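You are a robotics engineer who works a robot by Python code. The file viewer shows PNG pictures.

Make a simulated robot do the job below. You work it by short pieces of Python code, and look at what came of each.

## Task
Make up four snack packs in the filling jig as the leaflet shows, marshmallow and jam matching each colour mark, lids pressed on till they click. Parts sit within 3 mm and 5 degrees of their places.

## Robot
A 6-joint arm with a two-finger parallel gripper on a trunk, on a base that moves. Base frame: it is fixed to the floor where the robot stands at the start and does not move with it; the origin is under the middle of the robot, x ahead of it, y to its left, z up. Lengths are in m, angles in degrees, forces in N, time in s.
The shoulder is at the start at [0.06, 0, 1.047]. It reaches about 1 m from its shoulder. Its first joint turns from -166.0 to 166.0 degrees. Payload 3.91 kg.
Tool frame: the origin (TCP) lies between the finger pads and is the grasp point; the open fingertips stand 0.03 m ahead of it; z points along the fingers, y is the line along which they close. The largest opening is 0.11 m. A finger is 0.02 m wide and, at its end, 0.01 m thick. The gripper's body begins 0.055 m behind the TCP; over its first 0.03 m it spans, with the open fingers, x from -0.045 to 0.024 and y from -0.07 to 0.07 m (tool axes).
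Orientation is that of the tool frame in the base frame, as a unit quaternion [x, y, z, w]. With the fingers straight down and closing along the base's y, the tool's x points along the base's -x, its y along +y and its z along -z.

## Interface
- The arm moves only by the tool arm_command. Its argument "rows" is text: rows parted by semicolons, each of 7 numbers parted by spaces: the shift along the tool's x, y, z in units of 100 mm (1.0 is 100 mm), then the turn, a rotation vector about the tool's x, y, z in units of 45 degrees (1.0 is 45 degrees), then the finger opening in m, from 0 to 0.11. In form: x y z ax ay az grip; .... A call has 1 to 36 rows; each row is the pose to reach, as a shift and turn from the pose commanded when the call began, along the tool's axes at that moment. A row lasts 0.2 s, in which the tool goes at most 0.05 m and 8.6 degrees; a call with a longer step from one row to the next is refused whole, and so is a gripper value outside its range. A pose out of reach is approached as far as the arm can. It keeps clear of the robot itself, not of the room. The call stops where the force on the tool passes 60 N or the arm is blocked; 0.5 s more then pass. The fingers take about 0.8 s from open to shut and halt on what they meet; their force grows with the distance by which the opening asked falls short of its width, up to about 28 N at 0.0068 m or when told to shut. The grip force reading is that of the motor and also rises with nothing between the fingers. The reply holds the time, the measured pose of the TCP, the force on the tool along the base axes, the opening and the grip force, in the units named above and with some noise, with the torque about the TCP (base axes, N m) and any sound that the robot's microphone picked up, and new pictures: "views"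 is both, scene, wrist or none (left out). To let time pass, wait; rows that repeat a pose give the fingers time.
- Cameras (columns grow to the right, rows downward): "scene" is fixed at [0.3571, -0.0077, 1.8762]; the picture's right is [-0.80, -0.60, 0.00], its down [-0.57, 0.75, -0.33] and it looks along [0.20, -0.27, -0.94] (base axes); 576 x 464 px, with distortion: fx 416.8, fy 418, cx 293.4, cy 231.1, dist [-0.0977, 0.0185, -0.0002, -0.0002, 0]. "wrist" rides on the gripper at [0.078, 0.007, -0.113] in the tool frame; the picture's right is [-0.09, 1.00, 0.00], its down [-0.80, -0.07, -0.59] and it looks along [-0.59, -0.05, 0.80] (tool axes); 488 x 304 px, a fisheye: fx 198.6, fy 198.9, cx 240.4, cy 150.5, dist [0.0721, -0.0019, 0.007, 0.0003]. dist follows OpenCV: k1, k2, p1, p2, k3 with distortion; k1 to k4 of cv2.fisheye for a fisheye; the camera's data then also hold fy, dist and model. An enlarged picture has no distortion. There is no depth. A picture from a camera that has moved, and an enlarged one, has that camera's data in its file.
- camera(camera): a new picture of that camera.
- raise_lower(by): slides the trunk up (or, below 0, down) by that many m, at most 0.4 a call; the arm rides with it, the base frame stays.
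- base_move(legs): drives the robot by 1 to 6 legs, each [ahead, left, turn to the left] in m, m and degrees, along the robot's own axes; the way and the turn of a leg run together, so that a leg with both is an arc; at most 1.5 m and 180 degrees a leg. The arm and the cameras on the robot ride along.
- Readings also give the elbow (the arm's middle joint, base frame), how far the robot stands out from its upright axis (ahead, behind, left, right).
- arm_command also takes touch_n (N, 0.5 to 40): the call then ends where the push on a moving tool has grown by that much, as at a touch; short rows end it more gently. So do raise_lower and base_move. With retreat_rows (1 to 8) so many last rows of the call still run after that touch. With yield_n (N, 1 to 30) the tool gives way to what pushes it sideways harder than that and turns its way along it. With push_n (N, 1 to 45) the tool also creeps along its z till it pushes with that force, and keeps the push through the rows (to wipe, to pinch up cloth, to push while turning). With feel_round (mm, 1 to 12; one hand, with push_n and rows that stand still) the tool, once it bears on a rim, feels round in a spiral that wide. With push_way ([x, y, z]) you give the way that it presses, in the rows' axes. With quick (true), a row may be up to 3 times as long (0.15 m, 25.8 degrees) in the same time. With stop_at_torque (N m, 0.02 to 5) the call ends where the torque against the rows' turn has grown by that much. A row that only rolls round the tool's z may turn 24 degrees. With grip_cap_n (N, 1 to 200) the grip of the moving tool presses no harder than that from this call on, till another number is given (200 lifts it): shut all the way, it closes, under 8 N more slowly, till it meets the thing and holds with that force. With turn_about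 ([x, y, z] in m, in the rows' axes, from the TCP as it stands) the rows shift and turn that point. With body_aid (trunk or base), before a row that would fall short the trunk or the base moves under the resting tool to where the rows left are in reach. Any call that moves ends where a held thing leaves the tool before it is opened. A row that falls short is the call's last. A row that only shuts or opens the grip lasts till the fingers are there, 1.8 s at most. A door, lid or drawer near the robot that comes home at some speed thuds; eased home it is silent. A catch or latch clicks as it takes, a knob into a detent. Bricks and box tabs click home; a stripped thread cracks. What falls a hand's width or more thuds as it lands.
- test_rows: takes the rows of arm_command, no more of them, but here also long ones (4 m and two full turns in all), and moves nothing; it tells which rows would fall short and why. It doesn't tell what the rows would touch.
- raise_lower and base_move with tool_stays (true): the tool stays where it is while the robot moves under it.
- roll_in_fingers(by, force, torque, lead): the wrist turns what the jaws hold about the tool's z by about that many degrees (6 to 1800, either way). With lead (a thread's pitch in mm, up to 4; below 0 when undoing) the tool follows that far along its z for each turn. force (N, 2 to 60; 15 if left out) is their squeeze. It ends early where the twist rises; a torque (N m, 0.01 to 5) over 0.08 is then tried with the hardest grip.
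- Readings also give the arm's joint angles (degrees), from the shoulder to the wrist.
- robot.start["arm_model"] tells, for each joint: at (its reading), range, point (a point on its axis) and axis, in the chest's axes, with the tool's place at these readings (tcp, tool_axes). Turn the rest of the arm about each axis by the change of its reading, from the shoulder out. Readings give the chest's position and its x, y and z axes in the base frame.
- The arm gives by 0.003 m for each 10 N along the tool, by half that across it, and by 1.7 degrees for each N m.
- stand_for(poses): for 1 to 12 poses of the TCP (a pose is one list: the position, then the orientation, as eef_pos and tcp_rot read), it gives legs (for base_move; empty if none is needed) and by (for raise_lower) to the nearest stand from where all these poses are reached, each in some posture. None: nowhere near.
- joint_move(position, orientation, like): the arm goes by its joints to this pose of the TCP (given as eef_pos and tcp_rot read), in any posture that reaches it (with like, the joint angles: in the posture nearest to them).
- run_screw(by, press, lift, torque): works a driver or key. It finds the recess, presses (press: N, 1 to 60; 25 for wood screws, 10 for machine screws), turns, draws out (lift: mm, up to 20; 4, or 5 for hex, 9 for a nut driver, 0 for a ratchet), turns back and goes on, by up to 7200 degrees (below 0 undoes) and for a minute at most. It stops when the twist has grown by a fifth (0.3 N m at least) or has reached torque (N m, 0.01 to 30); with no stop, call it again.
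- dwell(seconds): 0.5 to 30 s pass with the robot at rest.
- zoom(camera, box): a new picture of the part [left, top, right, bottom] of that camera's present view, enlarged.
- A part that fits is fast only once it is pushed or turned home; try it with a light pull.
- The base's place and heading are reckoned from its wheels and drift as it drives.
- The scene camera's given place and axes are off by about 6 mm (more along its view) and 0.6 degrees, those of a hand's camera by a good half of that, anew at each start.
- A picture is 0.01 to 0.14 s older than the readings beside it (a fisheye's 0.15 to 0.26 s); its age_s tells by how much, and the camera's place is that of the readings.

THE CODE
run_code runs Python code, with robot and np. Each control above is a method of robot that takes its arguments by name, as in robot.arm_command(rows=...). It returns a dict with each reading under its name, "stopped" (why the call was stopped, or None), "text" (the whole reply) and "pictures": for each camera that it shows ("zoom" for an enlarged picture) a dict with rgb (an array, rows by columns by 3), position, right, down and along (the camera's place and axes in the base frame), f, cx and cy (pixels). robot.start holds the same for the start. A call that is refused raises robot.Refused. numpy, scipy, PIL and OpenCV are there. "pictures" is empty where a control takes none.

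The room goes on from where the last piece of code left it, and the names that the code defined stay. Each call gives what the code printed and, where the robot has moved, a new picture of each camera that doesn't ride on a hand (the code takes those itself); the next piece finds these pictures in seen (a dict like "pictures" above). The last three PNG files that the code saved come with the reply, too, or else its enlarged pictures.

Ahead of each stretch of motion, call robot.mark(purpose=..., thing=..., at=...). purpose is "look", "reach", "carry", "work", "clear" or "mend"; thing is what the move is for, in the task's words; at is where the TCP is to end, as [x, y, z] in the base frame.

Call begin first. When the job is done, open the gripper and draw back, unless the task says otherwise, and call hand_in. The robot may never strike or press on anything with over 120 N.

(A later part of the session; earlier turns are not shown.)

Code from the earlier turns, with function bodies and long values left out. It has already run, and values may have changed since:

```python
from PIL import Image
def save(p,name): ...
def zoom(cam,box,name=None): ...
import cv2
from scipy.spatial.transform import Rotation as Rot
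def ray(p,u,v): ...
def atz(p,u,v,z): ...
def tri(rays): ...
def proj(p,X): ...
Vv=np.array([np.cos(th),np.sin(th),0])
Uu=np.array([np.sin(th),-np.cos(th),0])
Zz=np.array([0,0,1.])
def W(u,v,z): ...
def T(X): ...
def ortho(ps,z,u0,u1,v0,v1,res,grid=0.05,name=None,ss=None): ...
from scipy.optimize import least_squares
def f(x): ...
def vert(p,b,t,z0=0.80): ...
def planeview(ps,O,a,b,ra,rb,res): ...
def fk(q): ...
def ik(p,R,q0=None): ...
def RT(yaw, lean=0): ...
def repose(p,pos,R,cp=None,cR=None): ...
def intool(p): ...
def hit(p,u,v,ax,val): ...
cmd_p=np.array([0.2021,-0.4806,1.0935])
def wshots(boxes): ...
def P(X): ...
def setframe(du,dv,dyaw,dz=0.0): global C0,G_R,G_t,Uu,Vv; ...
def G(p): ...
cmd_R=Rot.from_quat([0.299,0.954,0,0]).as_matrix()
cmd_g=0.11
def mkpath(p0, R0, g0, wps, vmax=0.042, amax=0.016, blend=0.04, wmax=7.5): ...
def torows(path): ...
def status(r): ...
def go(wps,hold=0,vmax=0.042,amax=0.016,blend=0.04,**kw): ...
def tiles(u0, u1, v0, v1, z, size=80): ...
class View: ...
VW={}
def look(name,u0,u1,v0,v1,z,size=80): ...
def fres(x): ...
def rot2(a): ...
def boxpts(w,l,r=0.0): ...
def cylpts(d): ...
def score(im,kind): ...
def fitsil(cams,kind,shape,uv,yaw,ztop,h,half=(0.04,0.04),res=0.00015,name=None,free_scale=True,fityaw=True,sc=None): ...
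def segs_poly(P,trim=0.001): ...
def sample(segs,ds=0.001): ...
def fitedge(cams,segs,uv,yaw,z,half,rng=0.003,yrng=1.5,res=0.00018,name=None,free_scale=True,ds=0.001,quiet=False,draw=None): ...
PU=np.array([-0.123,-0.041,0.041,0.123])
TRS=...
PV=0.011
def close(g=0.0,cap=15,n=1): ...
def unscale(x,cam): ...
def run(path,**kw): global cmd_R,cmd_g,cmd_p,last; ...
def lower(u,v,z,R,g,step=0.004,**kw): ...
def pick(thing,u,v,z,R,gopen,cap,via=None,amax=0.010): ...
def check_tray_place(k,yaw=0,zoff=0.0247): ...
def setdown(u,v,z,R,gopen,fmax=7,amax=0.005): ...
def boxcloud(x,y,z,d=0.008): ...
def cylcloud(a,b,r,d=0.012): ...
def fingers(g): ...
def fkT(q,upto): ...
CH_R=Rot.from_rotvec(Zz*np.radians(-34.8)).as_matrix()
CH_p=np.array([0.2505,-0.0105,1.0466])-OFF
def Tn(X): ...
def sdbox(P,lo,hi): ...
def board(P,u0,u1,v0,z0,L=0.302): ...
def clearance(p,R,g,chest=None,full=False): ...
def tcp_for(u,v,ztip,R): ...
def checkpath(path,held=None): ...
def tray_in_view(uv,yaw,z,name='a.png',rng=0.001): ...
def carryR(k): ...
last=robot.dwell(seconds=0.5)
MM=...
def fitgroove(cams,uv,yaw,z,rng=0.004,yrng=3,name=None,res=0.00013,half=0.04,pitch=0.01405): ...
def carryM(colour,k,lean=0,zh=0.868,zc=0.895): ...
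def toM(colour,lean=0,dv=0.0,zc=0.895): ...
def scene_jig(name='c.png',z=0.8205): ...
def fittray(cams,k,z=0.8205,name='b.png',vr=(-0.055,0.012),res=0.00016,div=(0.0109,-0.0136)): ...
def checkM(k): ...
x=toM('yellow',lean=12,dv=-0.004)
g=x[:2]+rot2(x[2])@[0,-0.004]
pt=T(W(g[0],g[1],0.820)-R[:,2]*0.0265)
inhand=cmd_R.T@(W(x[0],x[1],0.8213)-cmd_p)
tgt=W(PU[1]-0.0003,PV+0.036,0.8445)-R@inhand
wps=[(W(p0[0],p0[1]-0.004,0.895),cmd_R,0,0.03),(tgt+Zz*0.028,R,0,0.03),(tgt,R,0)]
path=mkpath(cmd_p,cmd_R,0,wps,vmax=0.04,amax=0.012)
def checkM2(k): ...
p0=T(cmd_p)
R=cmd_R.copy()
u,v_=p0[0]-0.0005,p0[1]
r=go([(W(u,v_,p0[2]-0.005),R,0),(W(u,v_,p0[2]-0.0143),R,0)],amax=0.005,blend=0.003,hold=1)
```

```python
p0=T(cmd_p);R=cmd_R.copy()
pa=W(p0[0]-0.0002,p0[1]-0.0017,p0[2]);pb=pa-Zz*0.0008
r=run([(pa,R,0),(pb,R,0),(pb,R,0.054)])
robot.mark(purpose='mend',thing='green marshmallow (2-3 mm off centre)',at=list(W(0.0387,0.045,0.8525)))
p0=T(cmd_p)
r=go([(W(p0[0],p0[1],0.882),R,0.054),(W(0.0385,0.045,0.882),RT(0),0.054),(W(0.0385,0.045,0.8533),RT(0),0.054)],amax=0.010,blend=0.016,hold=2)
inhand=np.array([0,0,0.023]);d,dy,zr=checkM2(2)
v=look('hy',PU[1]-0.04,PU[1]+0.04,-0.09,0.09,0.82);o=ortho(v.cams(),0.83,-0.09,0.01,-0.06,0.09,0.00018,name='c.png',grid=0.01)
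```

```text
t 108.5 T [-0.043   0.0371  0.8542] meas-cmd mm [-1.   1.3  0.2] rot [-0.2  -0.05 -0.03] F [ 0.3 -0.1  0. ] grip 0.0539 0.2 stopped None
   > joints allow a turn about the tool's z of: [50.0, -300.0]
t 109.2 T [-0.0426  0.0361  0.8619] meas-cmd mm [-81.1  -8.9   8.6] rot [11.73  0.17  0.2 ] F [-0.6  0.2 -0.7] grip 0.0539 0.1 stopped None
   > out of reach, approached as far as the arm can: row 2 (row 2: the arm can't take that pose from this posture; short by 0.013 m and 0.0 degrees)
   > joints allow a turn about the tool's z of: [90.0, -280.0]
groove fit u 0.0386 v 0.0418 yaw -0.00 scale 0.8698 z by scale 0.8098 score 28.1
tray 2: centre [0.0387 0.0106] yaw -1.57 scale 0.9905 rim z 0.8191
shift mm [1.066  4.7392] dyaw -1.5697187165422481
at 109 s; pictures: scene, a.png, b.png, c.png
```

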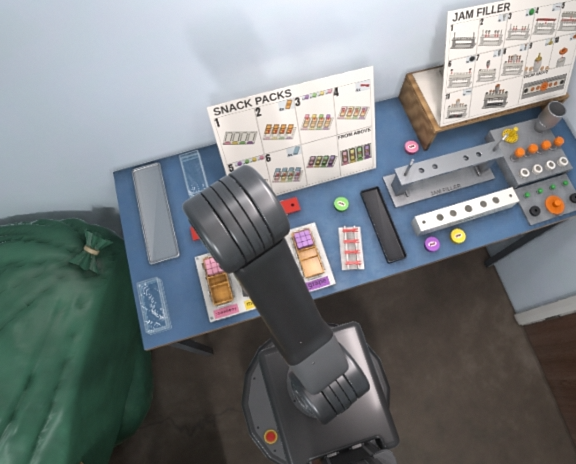

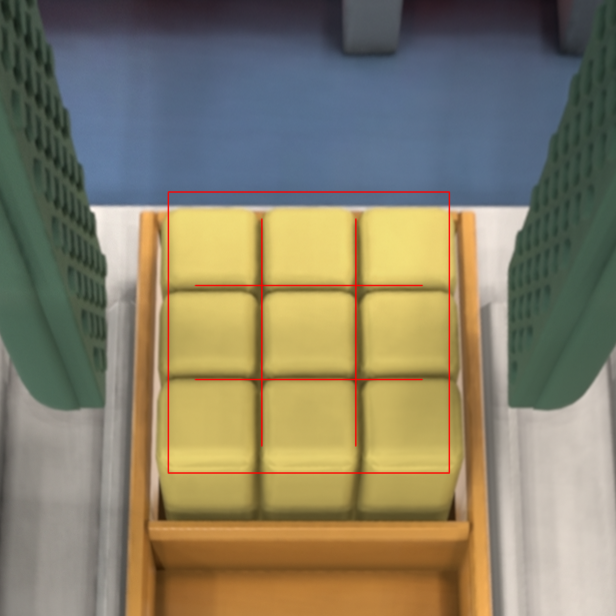

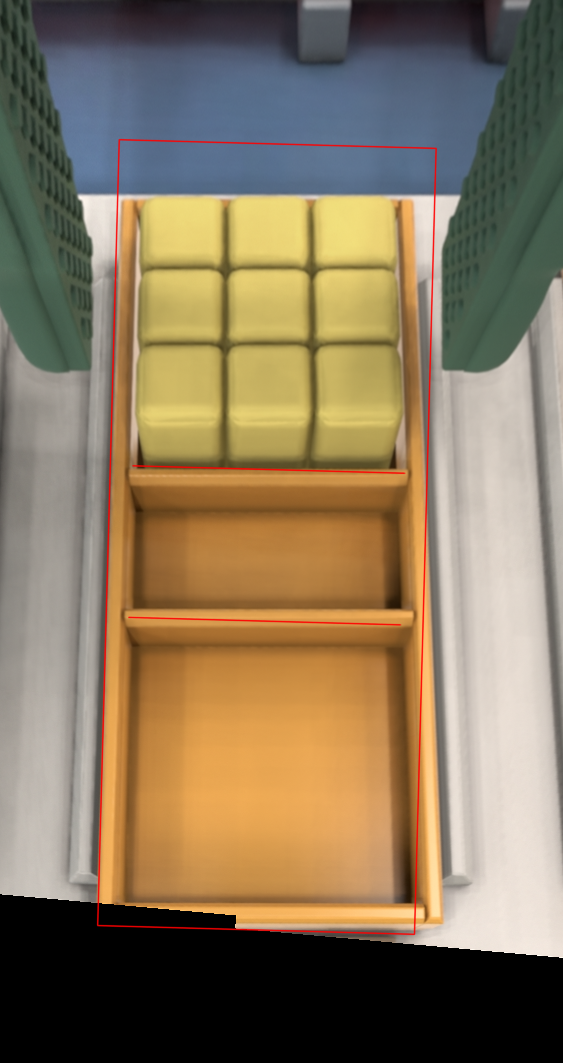

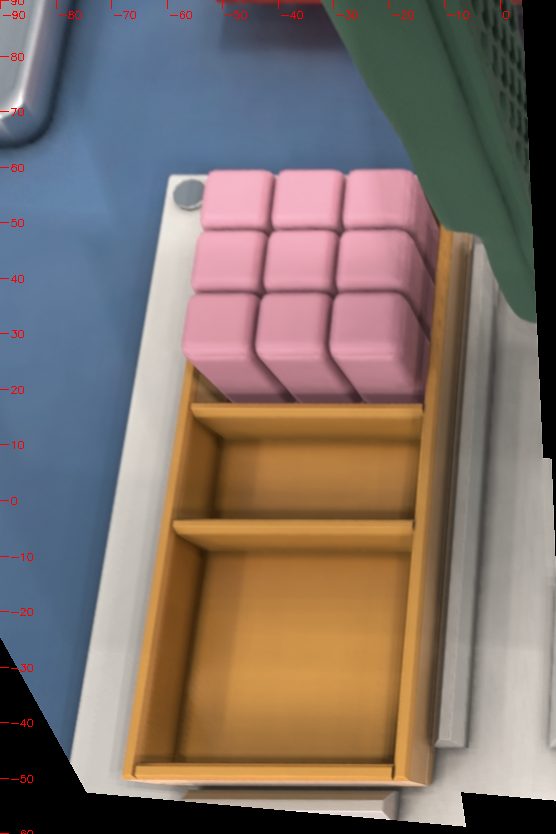

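```python
print(last['text'])
cmd_R=RT(0,12);cmd_p=W(-0.0420,0.0357,0.8617)
p0=T(cmd_p)
tipp=cmd_p+cmd_R[:,2]*0.03
wps=[(tipp+Zz*0.012+Zz*0.03,RT(0,0),0.054,0.012),(W(0.0385,0.045,0.882),RT(0),0.054),(W(0.0385,0.045,0.8533),RT(0),0.054)]
path=mkpath(cmd_p,cmd_R,cmd_g,wps,amax=0.010,blend=0.016)
for p,R,g in path: print(T(p+R[:,2]*0.03),ik(CH_R.T@(p-CH_p),CH_R.T@R,[0,40,0,110,0,20,0])[0].round(0))
print(robot.test_rows(rows=torows(path))['text'])
```

```text
t: 109.2
eef_pos: [0.639, -0.1589, 0.8619]
tcp_rot: [0.294, 0.95, -0.029, 0.098]
contact_force: [0.5, 0.4, -0.7]
wrist_torque: [-0.03, 0.01, -0.01]
grip_width: 0.0539
grasp_force: 0.1
joint angles: [-19.2, 38.7, 0.0, 129.6, -83.2, 3.6, 101.7]
elbow: [0.5224, -0.1037, 1.4132]
out of reach, approached as far as the arm can: row 2 (row 2: the arm can't take that pose from this posture; short by 0.013 m and 0.0 degrees)
joints allow a turn about the tool's z of: [90.0, -280.0]
trunk travel left (down, up): [-0.462, 0.078]
robot x, y, heading: [0.2496, -0.0109, -34.8]
stands out: [0.437, 0.28, 0.28, 0.28]
chest position: [0.2517, -0.0074, 1.0475]
chest axes: [[0.8213, -0.5705, -0.0006], [0.5705, 0.8213, -0.0006], [0.0008, 0.0001, 1.0]]
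[-0.042   0.0419  0.8335] [-27.  38.   0. 125. -37.   8.  63.]
[-0.042   0.042   0.8364] [-28.  38.   0. 120. -14.  16.  41.]
[-0.042   0.0419  0.8411] [-27.  38.   0. 115.  -3.  25.  30.]
[-0.0174  0.0429  0.8467] [-23.  37.   0. 113.   0.  30.  22.]
[0.0166 0.0442 0.8499] [-17.  36.   0. 114.   0.  30.  17.]
[0.0375 0.045  0.8427] [-14.  37.   0. 114.   0.  28.  14.]
[0.0385 0.045  0.8282] [-14.  40.   0. 114.   0.  26.  13.]
[0.0385 0.045  0.8233] [-14.  40.   0. 114.   0.  25.  13.]
would fall short: row 2, 3, 4, 5 (row 2: the arm can't take that pose from this posture; short by 0.005 m and 4.0 degrees; another posture of the arm reaches the last pose; with body_aid the robot looks for a place from which the rows are in reach)
at 109 s; pictures: scene
```

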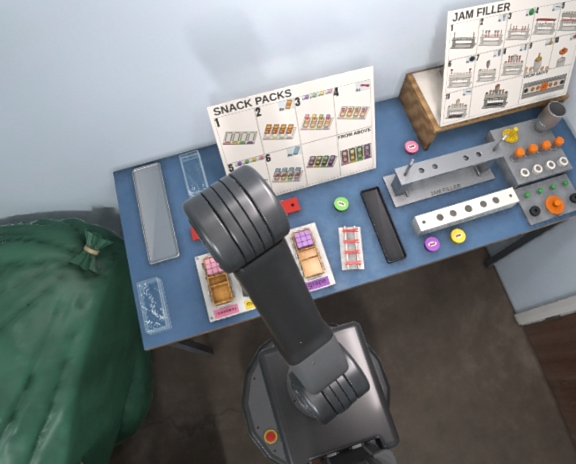

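```python
qn=np.array(last['joint angles'],float)
p_,R_,_=fk(qn);print(T(CH_R@p_+CH_p),np.degrees(Rot.from_matrix((CH_R@R_)@cmd_R.T).as_rotvec()))
def detJ(q):
    J=[];p0,R0,_=fk(q)
    for i in (0,1,3,4,5,6):
        qq=q.copy();qq[i]+=0.01;p,R,_=fk(qq);J.append(np.r_[p-p0,Rot.from_matrix(R@R0.T).as_rotvec()]/np.radians(0.01))
    return np.linalg.det(np.array(J))
def solve56(tip,q5,q6,q0):
    def f(x):
        q=np.array([x[0],x[1],0,x[2],q5,q6,x[3]]);p,R,_=fk(q);R=CH_R@R;p=CH_R@p+CH_p
        return np.r_[(p+R[:,2]*0.03-tip)*10,R[:,1]@Vv]
    s=least_squares(f,q0[[0,1,3,6]]);x=s.x;q=np.array([x[0],x[1],0,x[2],q5,q6,x[3]]);p,R,_=fk(q);return q,CH_R@p+CH_p,CH_R@R
tip0=cmd_p+cmd_R[:,2]*0.03
q=qn.copy();unf=[]
for q5,q6,dz,du in [(-70,5,0.002,0),(-52,8,0.006,0),(-34,13,0.012,0),(-17,20,0.018,0.002),(-4,27,0.022,0.014)]:
    q,p,R=solve56(tip0+Zz*dz+Uu*du,q5,q6,q);print(q.round(1),'det %.4f'%detJ(q),'z axis',np.degrees([R[:,2]@Uu,R[:,2]@Vv]).round(1));unf.append((p,R,0.054))
print('det now',detJ(qn))
rest=mkpath(unf[-1][0],unf[-1][1],0.054,[(W(0.0385,0.045,0.884),RT(0),0.054),(W(0.0385,0.045,0.8533),RT(0),0.054)],amax=0.014,blend=0.02)
path=unf+rest
for p,R,g in path: print(T(p+R[:,2]*0.03))
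print(robot.test_rows(rows=torows(path))['text'])
```

```text
[-0.0401  0.0357  0.8621] [0.2413 0.0517 0.1497]
[-22.5  38.5   0.  128.9 -70.    5.   91.7] det 0.0013 z axis [ 0.3 11.8]
[-26.4  37.8   0.  127.3 -52.    8.   77.2] det 0.0024 z axis [ 1.4 11.6]
[-29.2  36.7   0.  124.3 -34.   13.   61.6] det 0.0056 z axis [ 2.5 10.6]
[-29.3  35.8   0.  119.7 -17.   20.   44.7] det 0.0116 z axis [2.5 7.4]
[-25.4  35.3   0.  115.5  -4.   27.   28.7] det 0.0185 z axis [0.7 2.9]
det now 0.0013515920027381046
[-0.042   0.0419  0.8344]
[-0.042   0.0419  0.8384]
[-0.042   0.0419  0.8444]
[-0.04    0.0419  0.8504]
[-0.028   0.0419  0.8544]
[-0.0189  0.0424  0.8543]
[0.0031 0.0434 0.8542]
[0.0341 0.0448 0.8484]
[0.0385 0.045  0.8298]
[0.0385 0.045  0.8233]
every row is in reach
at 109 s; pictures: scene
```

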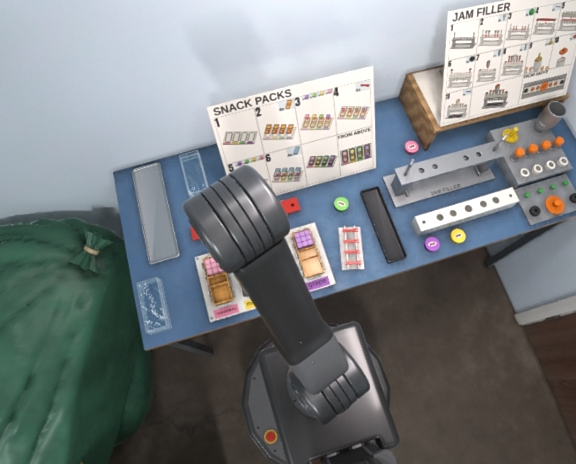

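```python
_run=run
def run(path,**kw):
    t=robot.test_rows(rows=torows(path))['text']
    assert 'every row is in reach' in t,t
    r=_run(path,**kw)
    assert 'out of reach' not in r['text'],'fell short'
    return r
rest=mkpath(unf[-1][0],unf[-1][1],0.054,[(W(0.0385,0.045,0.884),RT(0),0.054),(W(0.0385,0.045,0.868),RT(0),0.054)],amax=0.014,blend=0.015)
path=unf+rest+[rest[-1]]*2
r=run(path);print(r['joint angles'])
v=look('hm',-0.07,0.1,-0.09,0.10,0.82)
xm,_=fitgroove(v.cams(),(0.0385,0.045),0,0.830,name='a.png')
ctr,yw,zr=fittray(v.cams(),2)
xj,_=fitedge(v.cams(),[((0.0,0.09),(0.169,0.09))]+[((pu+s*0.0328,-0.045),(pu+s*0.0328,0.01)) for pu in PU[2:3] for s in (-1,1)],(0,0),0,0.8075,(0.18,0.1),res=0.00025,yrng=0,free_scale=False,name='c.png')
```

```text
t 111.7 T [0.0375 0.0447 0.8694] meas-cmd mm [-1.  -0.3  1.4] rot [0.08 0.14 0.04] F [-0.1  0.3  0. ] grip 0.0539 0.0 stopped None
   > mean force: [-0.32, -0.29, -0.14]
   > joints allow a turn about the tool's z of: [160.0, -180.0]
[-13.3, 37.9, 0.0, 114.3, 0.4, 27.7, 12.7]
groove fit u 0.0374 v 0.0429 yaw -0.14 scale 0.9859 z by scale 0.8278 score 35.6
tray 2: centre [0.0391 0.0082] yaw -0.15 scale 1.0036 rim z 0.8211
edge fit u 0.0023 v -0.0025 yaw 0.00 scale 1.0000 score 13.0
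at 112 s; pictures: scene, a.png, b.png, c.png
```

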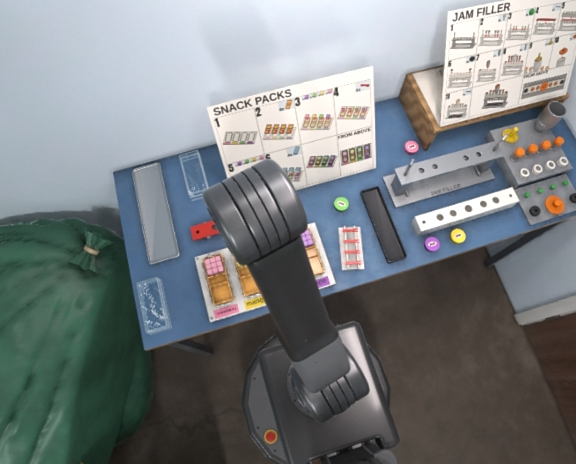

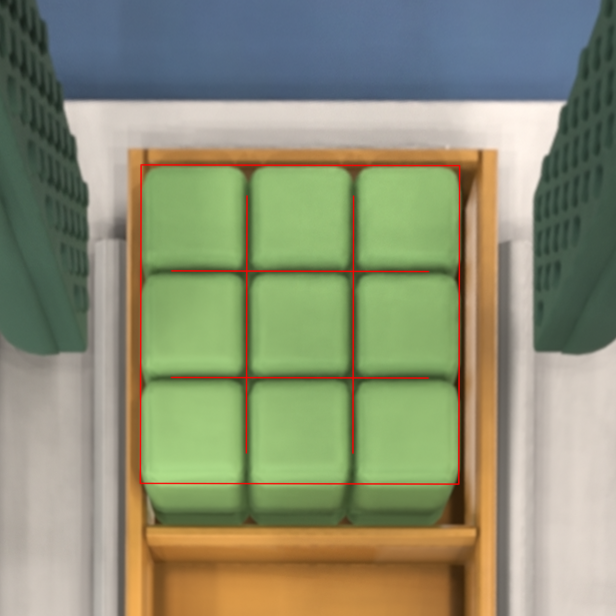

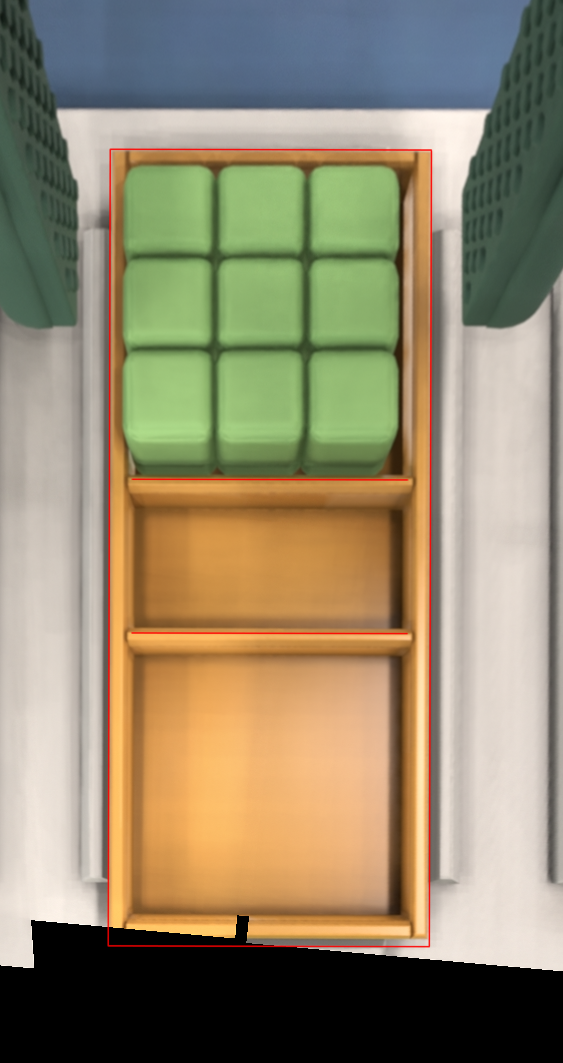

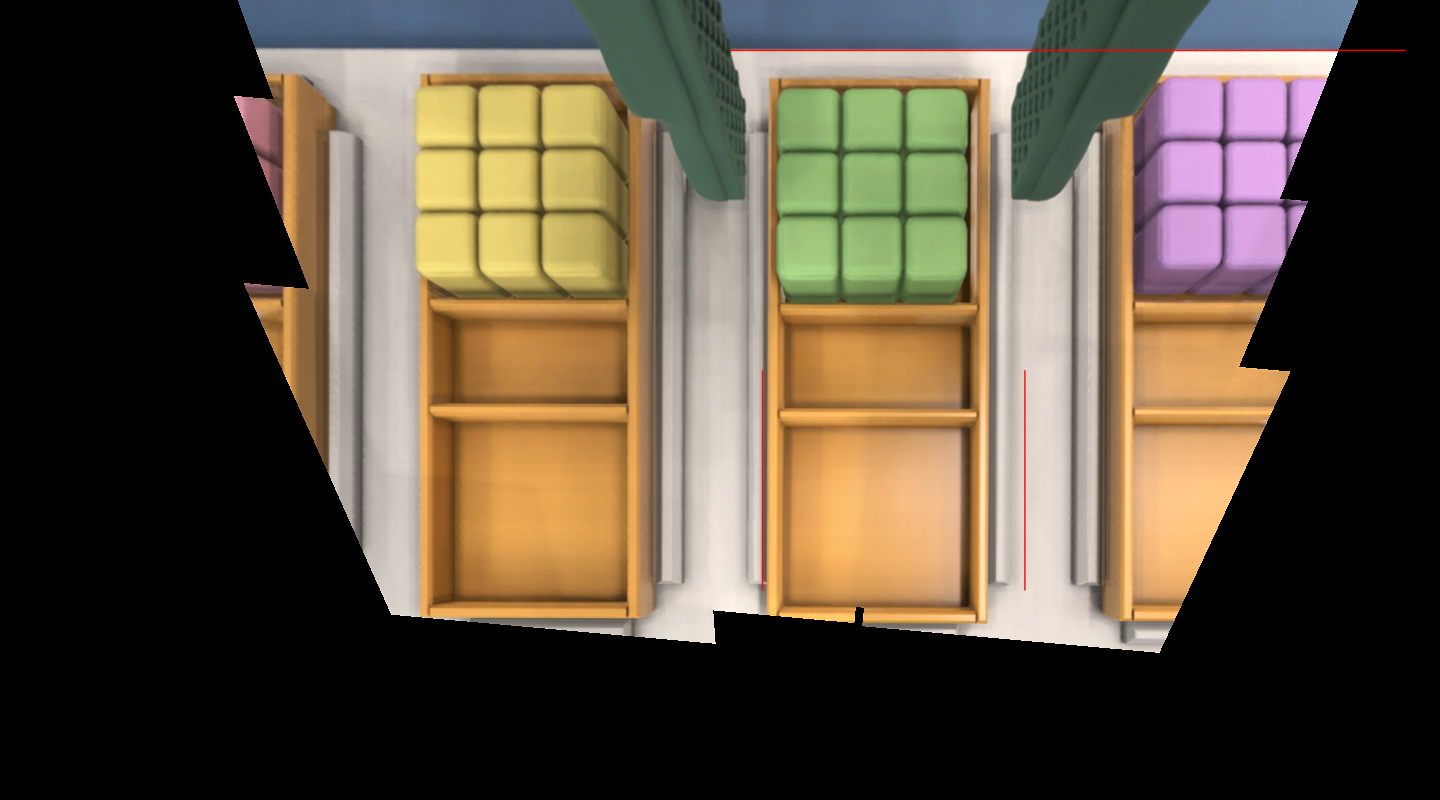

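```python
cmd_p=cmd_p+Uu*0.0003+Vv*0.0006+Zz*0.0015
R=RT(-0.1);pk=W(0.0377,0.0446,0.8528)
path=mkpath(cmd_p,cmd_R,cmd_g,[(pk,R,0.052)],amax=0.006)+[(pk,R,0.0)]
r=run(path,grip_cap_n=8)
pn=W(0.0399,0.0463,0.8536)
r=run([((pk+pn)/2+Zz*0.0008,R,0),(pn,R,0),(pn,R,0)])
d,dy,zr=checkM2(2)
```

```text
t 113.9 T [0.0356 0.0458 0.8529] meas-cmd mm [-2.1  1.2  0.1] rot [-0.22 -0.07  0.25] F [2.2 0.4 0.5] grip 0.0415 6.9 stopped None
   > joints allow a turn about the tool's z of: [160.0, -180.0]
t 114.9 T [0.0384 0.0465 0.8538] meas-cmd mm [-1.5  0.2  0.2] rot [-0.25  0.04  0.25] F [-0.1 -0.3 -0.7] grip 0.042 7.4 stopped None
   > joints allow a turn about the tool's z of: [160.0, -180.0]
groove fit u 0.0399 v 0.0464 yaw -0.13 scale 1.0037 z by scale 0.8311 score 32.9
tray 2: centre [0.0401 0.0092] yaw -0.33 scale 1.0151 rim z 0.8227
shift mm [ 0.4327 -1.1917] dyaw -0.19876252189704713
at 115 s; pictures: scene, a.png, b.png
```

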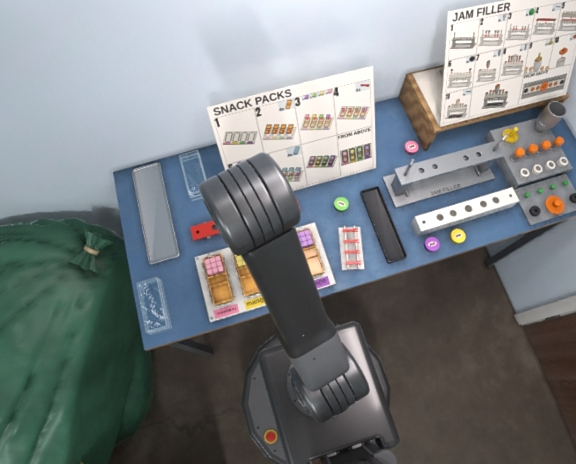

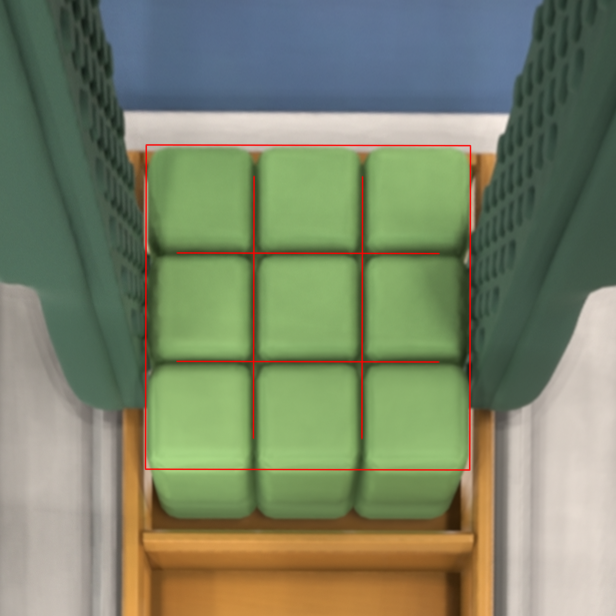

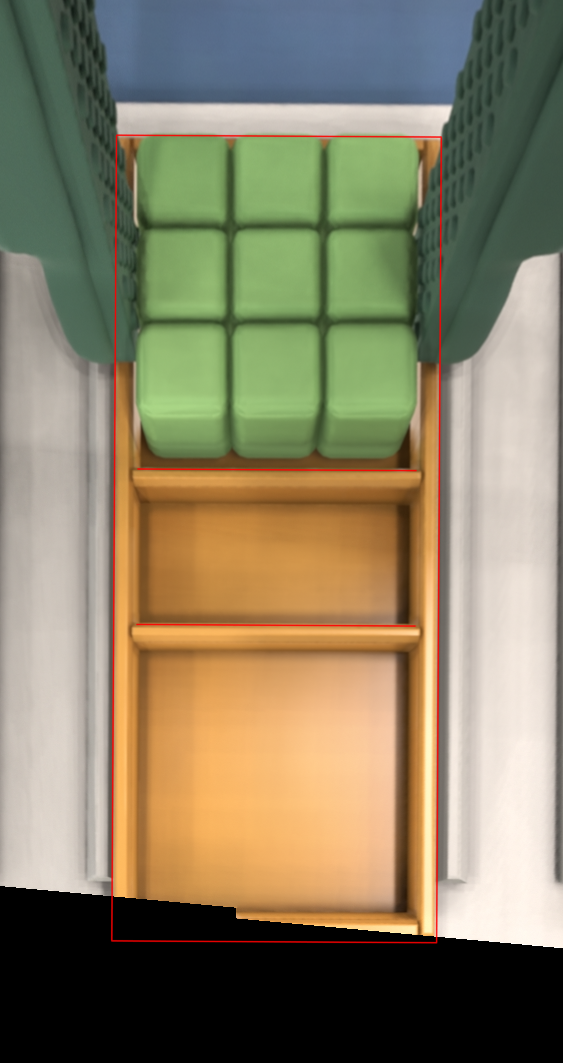

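```python
robot.mark(purpose='clear',thing='green marshmallow',at=list(cmd_p))
pb=cmd_p-Zz*0.0008+Uu*0.0003
r=run([(pb,cmd_R,0),(pb,cmd_R,0.054)])
SS=[G(zoom('scene',[330,220,375,275])) for i in range(4)]
vd=VW['d'];print(T(vd.cams()[0]['position']))
vs=look('sp',0.19,0.29,-0.08,0.06,0.812,size=50);print(T(vs.cams()[0]['position']))
ims=[ortho(c,0.812,0.19,0.29,-0.08,0.06,0.0002,grid=0.01) for c in (SS,vd.cams(),vs.cams())]
Image.fromarray(np.hstack(ims)).save('a.png')
```

```text
t 115.5 T [0.0388 0.0479 0.8527] meas-cmd mm [-1.4  1.6 -0.1] rot [-0.25  0.04  0.25] F [-0.7 -0.1  0.1] grip 0.0539 0.1 stopped None
   > joints allow a turn about the tool's z of: [160.0, -180.0]
[ 0.2009 -0.0559  0.9585]
[ 0.036  -0.0332  0.9668]
at 116 s; pictures: scene, a.png
```

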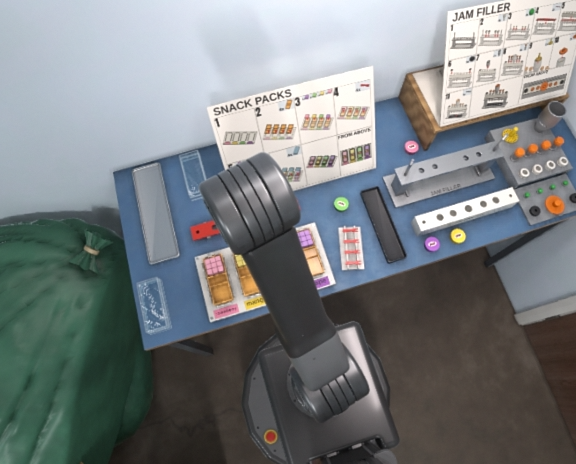

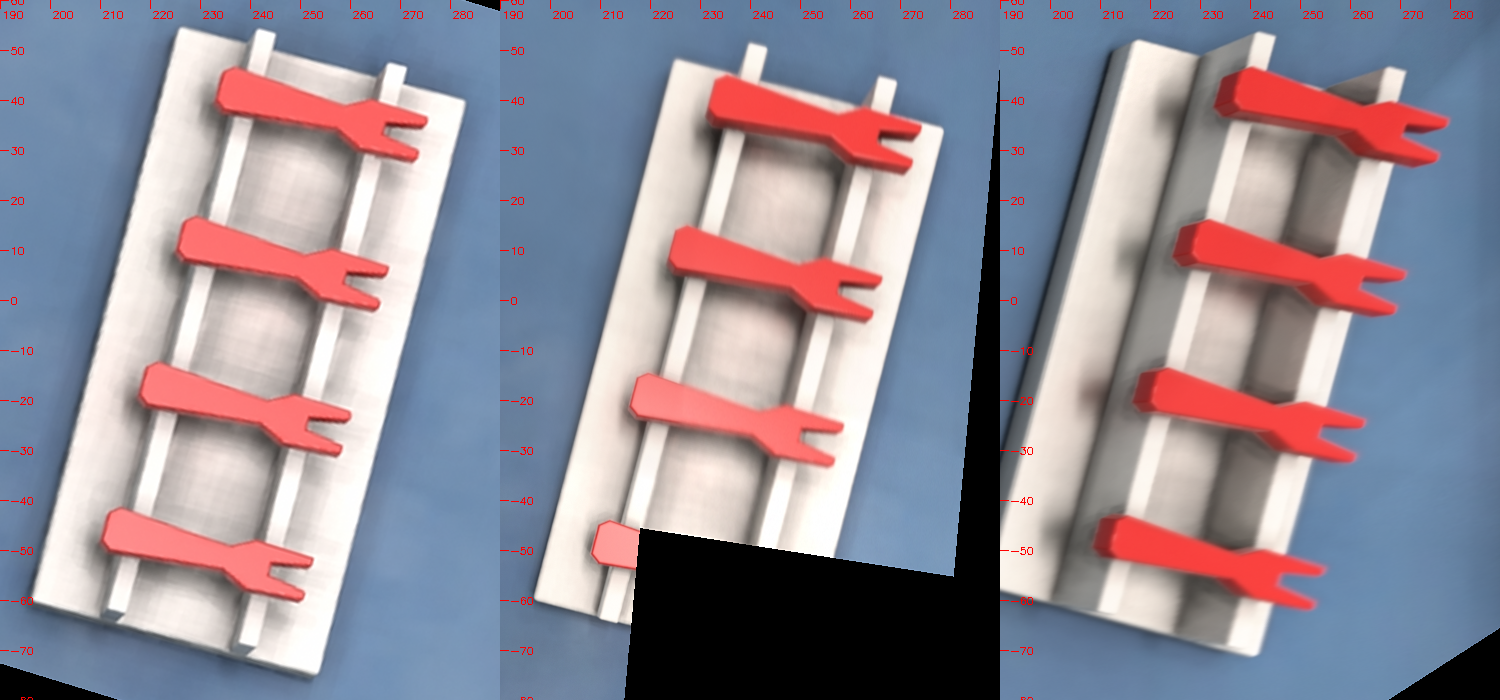

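```python
def fitspr(cams,uv,yaw,z,name=None,res=0.0001,half=(0.032,0.018),quiet=False):
    u0,u1,v0,v1=uv[0]-half[0],uv[0]+half[0],uv[1]-half[1],uv[1]+half[1]
    im=ortho(cams,z,u0,u1,v0,v1,res,grid=None);f=cv2.GaussianBlur(im,(0,0),1.2).astype(np.float32)
    s=(f[...,0]-f[...,1])/(f[...,0]+10);t=(f[...,1]-f[...,2])/(f[...,0]+10)
    m=((s>0.26)&(t<0.13)&(f[...,0]>70)).astype(np.uint8);m=cv2.morphologyEx(m,cv2.MORPH_OPEN,np.ones((5,5),np.uint8))
    n,lab,st,ce=cv2.connectedComponentsWithStats(m);c0=np.array([half[0],half[1]])/res
    i=min([j for j in range(1,n) if st[j,4]*res*res>6e-5],key=lambda j:np.linalg.norm(ce[j]-c0))
    yy,xx=np.nonzero(lab==i);P=np.c_[u0+xx*res,v1-yy*res];c=P.mean(0);a=yaw
    for it in range(3):
        Q=(P-c)@rot2(a);lo,hi=Q[:,0].min(),Q[:,0].max();xs=[];ys=[]
        for x in np.arange(lo+0.004,hi-0.004,0.0005):
            y=Q[abs(Q[:,0]-x)<0.00025,1]
            if len(y): xs.append(x);ys.append((y.min()+y.max())/2)
        k,b=np.polyfit(xs,ys,1);c=c+rot2(a)@[(lo+hi)/2,b+k*(lo+hi)/2];a+=np.degrees(np.arctan(k))
    L=hi-lo;wd=np.ptp(Q[:,1])
    A=boxpts(L,wd)@rot2(a).T+c;A=np.round(np.c_[(A[:,0]-u0)/res,(v1-A[:,1])/res]*16).astype(np.int32)
    cv2.polylines(im,[A],True,(0,0,255),1,cv2.LINE_AA,4)
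    if name: Image.fromarray(im).save(name)
    if not quiet: print('spreader u %.4f v %.4f yaw %.2f  L %.4f w %.4f'%(c[0],c[1],a,L,wd))
    return np.array([c[0],c[1],a,L,wd]),im
SP=[fitspr(SS,uv,-14,0.8135)[0] for uv in [(0.254,0.037),(0.246,0.007),(0.239,-0.022),(0.231,-0.051)]]
def toS(i,g=0.018):
    s=SP[i];p0=T(cmd_p);R=RT(90+s[2]);tgt=W(s[0]-0.001,s[1],0.858)
    wps=[(W(p0[0],p0[1],0.882),cmd_R,cmd_g,0.018),(tgt+Zz*0.026,R,g,0.025),(tgt,R,g)]
    path=mkpath(cmd_p,cmd_R,cmd_g,wps,amax=0.012)
    robot.mark(purpose='reach',thing='spreader',at=list(tgt-Zz*0.0165))
    r=run(path+[path[-1]]*2)
    v=look('s',s[0]-0.035,s[0]+0.035,s[1]-0.025,s[1]+0.025,0.8135,size=60)
    x,_=fitspr(v.cams(),s[:2],s[2],0.8135,name='a.png');return x,v
x,v=toS(0)
o=ortho(v.cams(),0.812,0.215,0.295,0.01,0.065,0.00008,name='b.png',grid=0.005);print(T(v.cams()[0]['position']))
sj=scene_jig(z=0.829)
```

```text
spreader u 0.2536 v 0.0369 yaw -14.63  L 0.0424 w 0.0113
spreader u 0.2458 v 0.0071 yaw -14.61  L 0.0424 w 0.0113
spreader u 0.2383 v -0.0220 yaw -14.54  L 0.0425 w 0.0111
spreader u 0.2307 v -0.0510 yaw -14.59  L 0.0424 w 0.0109
t 119.6 T [0.2527 0.0366 0.8578] meas-cmd mm [ 0.2 -0.2 -0.2] rot [-0.24  0.45 -0.18] F [0.  0.1 0.1] grip 0.018 0.1 stopped None
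   > mean force: [-0.07, 0.15, 0.05]
   > joints allow a turn about the tool's z of: [260.0, -70.0]
spreader u 0.2503 v 0.0367 yaw -14.70  L 0.0438 w 0.0103
[0.3284 0.0128 0.972 ]
at 120 s; pictures: scene, a.png, b.png, c.png
```

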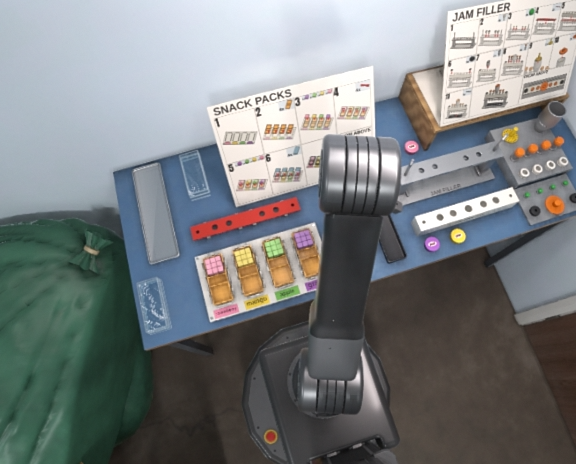

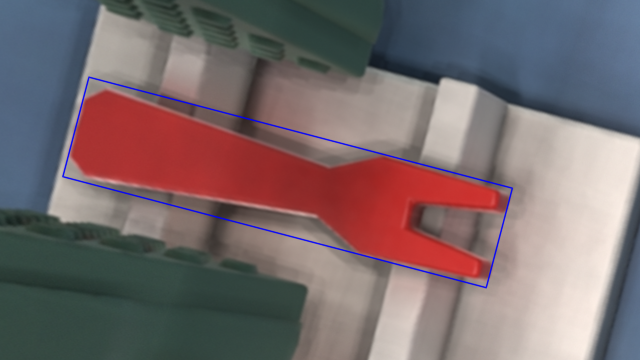

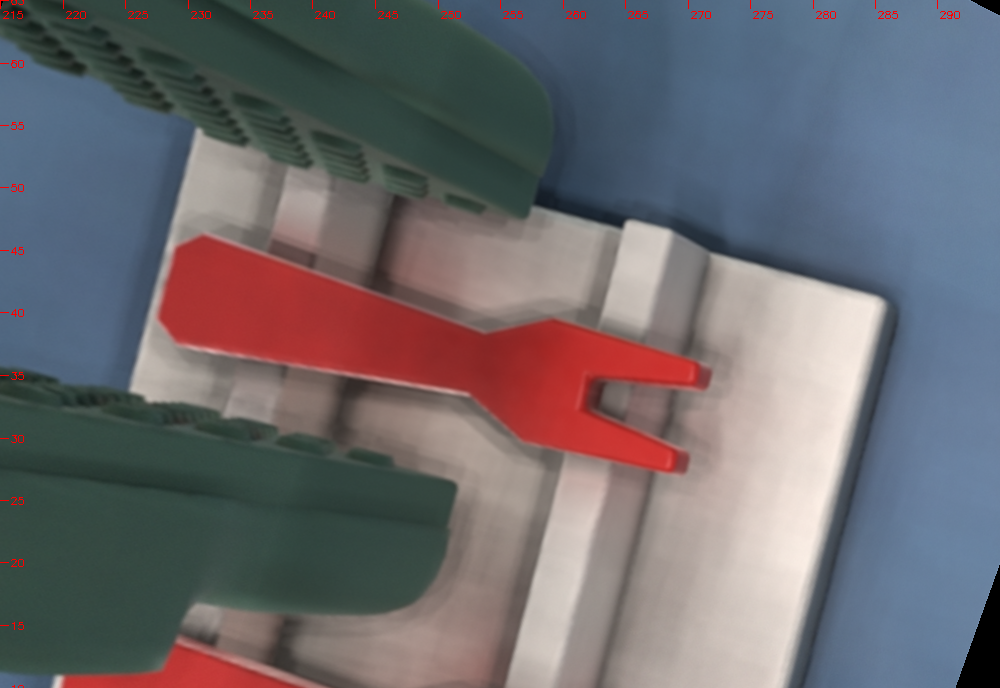

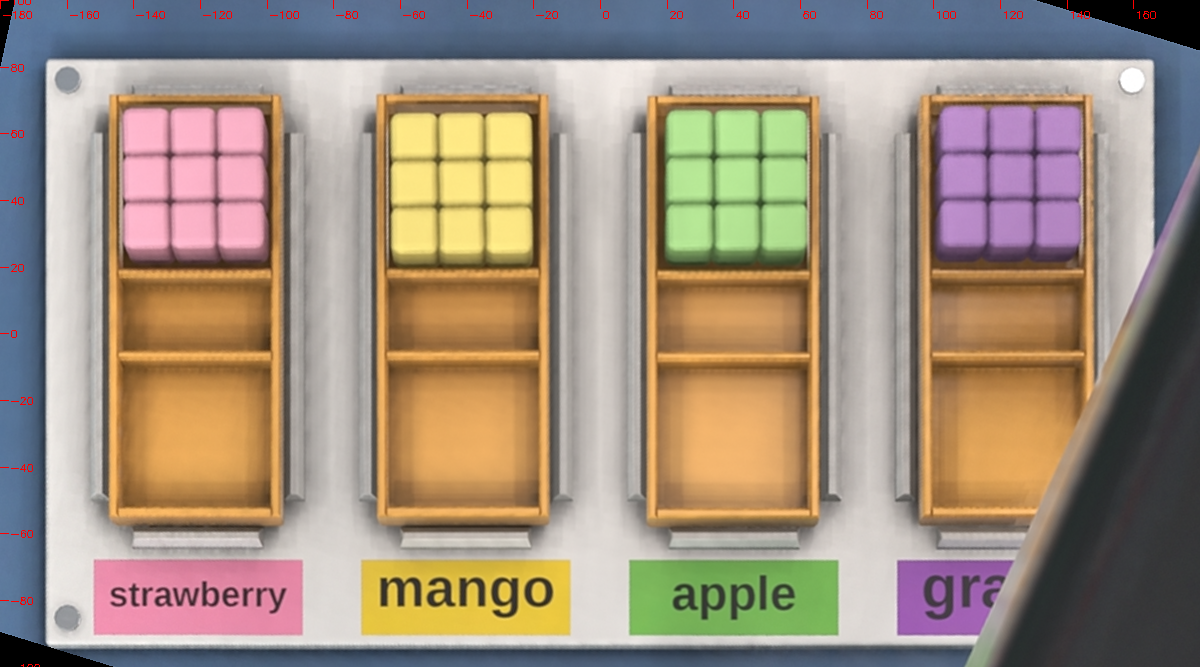

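```python
r=pick('spreader',x[0]+0.0002,x[1],0.8418,RT(90+x[2]),0.018,10,amax=0.006)
v=look('s',x[0]-0.035,x[0]+0.035,x[1]-0.025,x[1]+0.025,0.8135,size=60)
o=ortho(v.cams(),0.8135,x[0]-0.04,x[0]+0.04,x[1]-0.028,x[1]+0.028,0.00008,name='b.png',grid=0.005)
x2,_=fitspr(v.cams(),x[:2],x[2],0.8135,name='a.png')
```

```text
t 121.6 T [0.2494 0.0369 0.843 ] meas-cmd mm [-1.1  0.2  1.2] rot [0.07 0.09 0.14] F [-0.5  0.2  8.1] grip 0.0095 10.9 stopped None
   > joints allow a turn about the tool's z of: [260.0, -70.0]
spreader u 0.2527 v 0.0367 yaw -15.73  L 0.0431 w 0.0102
at 122 s; pictures: scene, b.png, a.png
```

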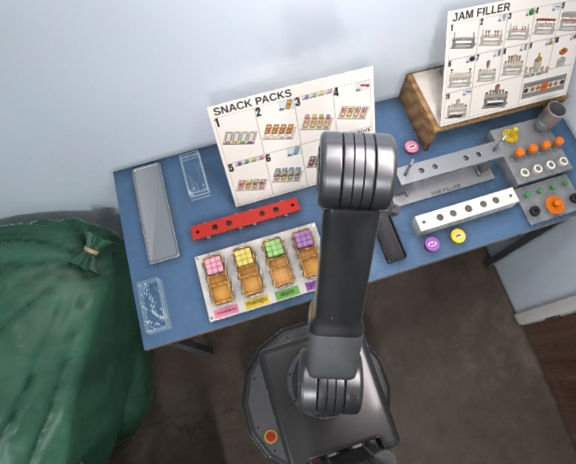

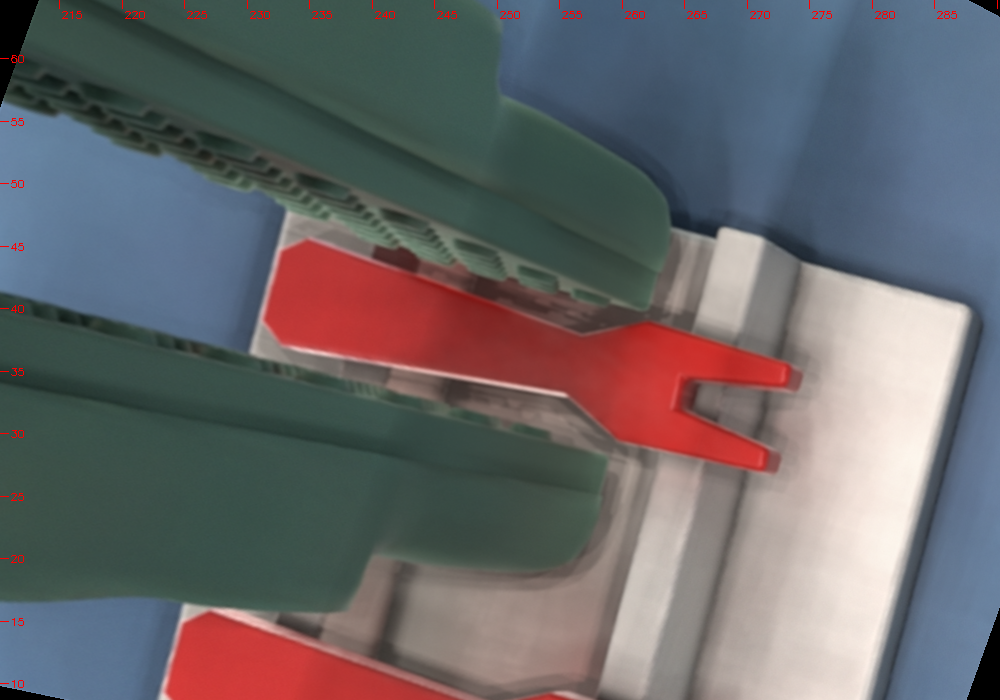

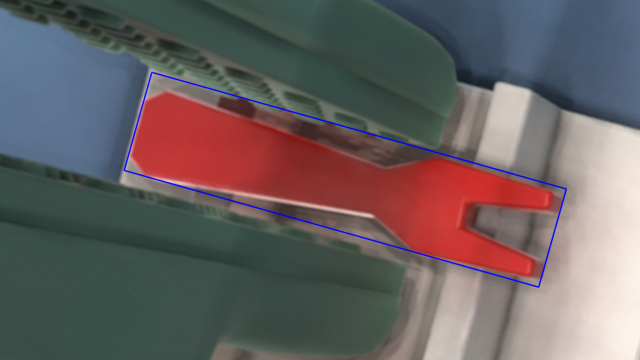

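```python
SV=PV-0.0026
def carryS(k,dyaw=0.0,du=0.0):
    p0=T(cmd_p);R=RT(90+dyaw);tgt=W(PU[k]+du,SV-0.0005,0.8635)
    wps=[(W(p0[0],p0[1],0.884),cmd_R,0,0.022),(tgt+Zz*0.02,R,0,0.018),(tgt,R,0)]
    path=mkpath(cmd_p,cmd_R,0,wps,vmax=0.036,amax=0.010)
    robot.mark(purpose='carry',thing='spreader to the middle compartment',at=list(tgt-Zz*0.012))
    return run(path+[path[-1]]*2)
def viewS(k,name='b.png'):
    v=look('s',PU[k]-0.04,PU[k]+0.05,-0.06,0.075,0.8215,size=70)
    res=0.00012;u0,u1,v0,v1=PU[k]-0.045,PU[k]+0.05,-0.062,0.08
    im=ortho(v.cams(),0.8215,u0,u1,v0,v1,res,grid=0.01)
    for a,b in TRS:
        A=np.array([a,b])+[PU[k],PV];A=np.round(np.c_[(A[:,0]-u0)/res,(v1-A[:,1])/res]*16).astype(int)
        cv2.line(im,tuple(map(int,A[0])),tuple(map(int,A[1])),(0,0,255),1,cv2.LINE_AA,4)
    Image.fromarray(im).save(name)
    return v
r=carryS(3,dyaw=1.0,du=-0.001)
v=viewS(3)
xs,_=fitspr(v.cams(),T(cmd_p)[:2],0,cmd_p[2]-0.0285,name='a.png');print(T(v.cams()[0]['position']))
```

```text
t 124.1 T [0.1176 0.0082 0.8625] meas-cmd mm [-4.4  0.3 -1. ] rot [-0.1   0.05 -0.1 ] F [-0.1  0.8 -0.1] grip 0.0092 10.3 stopped None
   > mean force: [-0.03, 0.53, 0.28]
   > joints allow a turn about the tool's z of: [260.0, -80.0]
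spreader u 0.1240 v 0.0080 yaw 0.70  L 0.0430 w 0.0098
[0.2016 0.0052 0.9775]
at 124 s; pictures: scene, b.png, a.png
```

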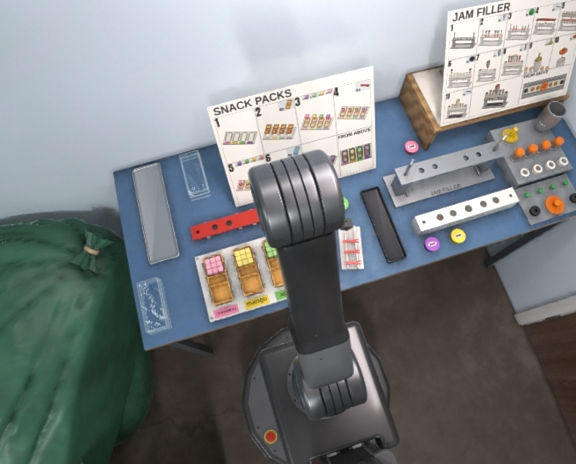

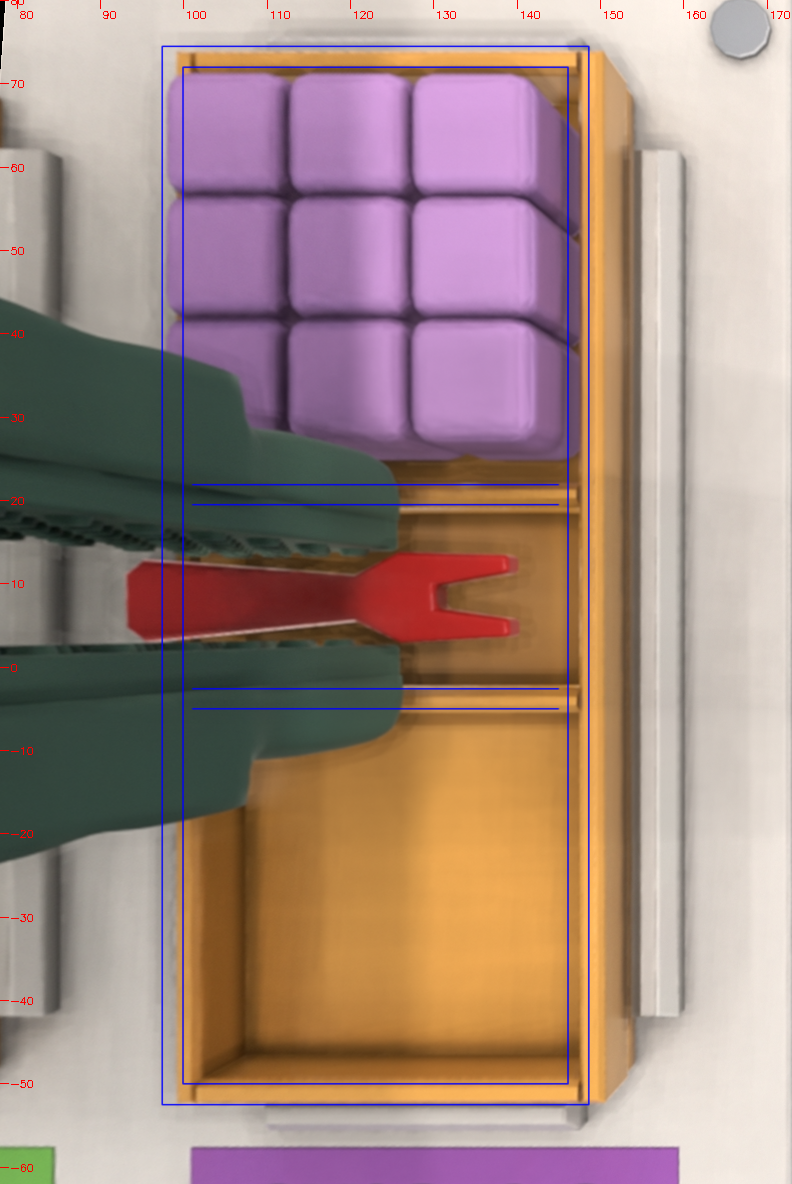

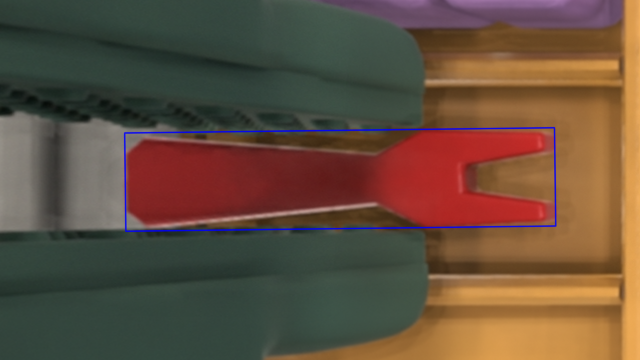

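```python
p0=T(cmd_p);R=RT(90.3)
r=go([(W(p0[0],p0[1],0.858),R,0),(W(p0[0],p0[1],0.8513),R,0)],amax=0.004,blend=0.002,hold=2)
v=viewS(3)
xs,_=fitspr(v.cams(),T(cmd_p)[:2],0,cmd_p[2]-0.0285,name='a.png')
```

```text
t 125.3 T [0.1206 0.0065 0.8529] meas-cmd mm [-1.4 -1.4  1.6] rot [0.05 0.1  0.08] F [-0.3  1.7  2.9] grip 0.0092 10.7 stopped None
   > mean force: [0.1, -0.21, 2.48]
   > joints allow a turn about the tool's z of: [260.0, -80.0]
spreader u 0.1239 v 0.0080 yaw 0.02  L 0.0431 w 0.0098
at 125 s; pictures: scene, b.png, a.png
```

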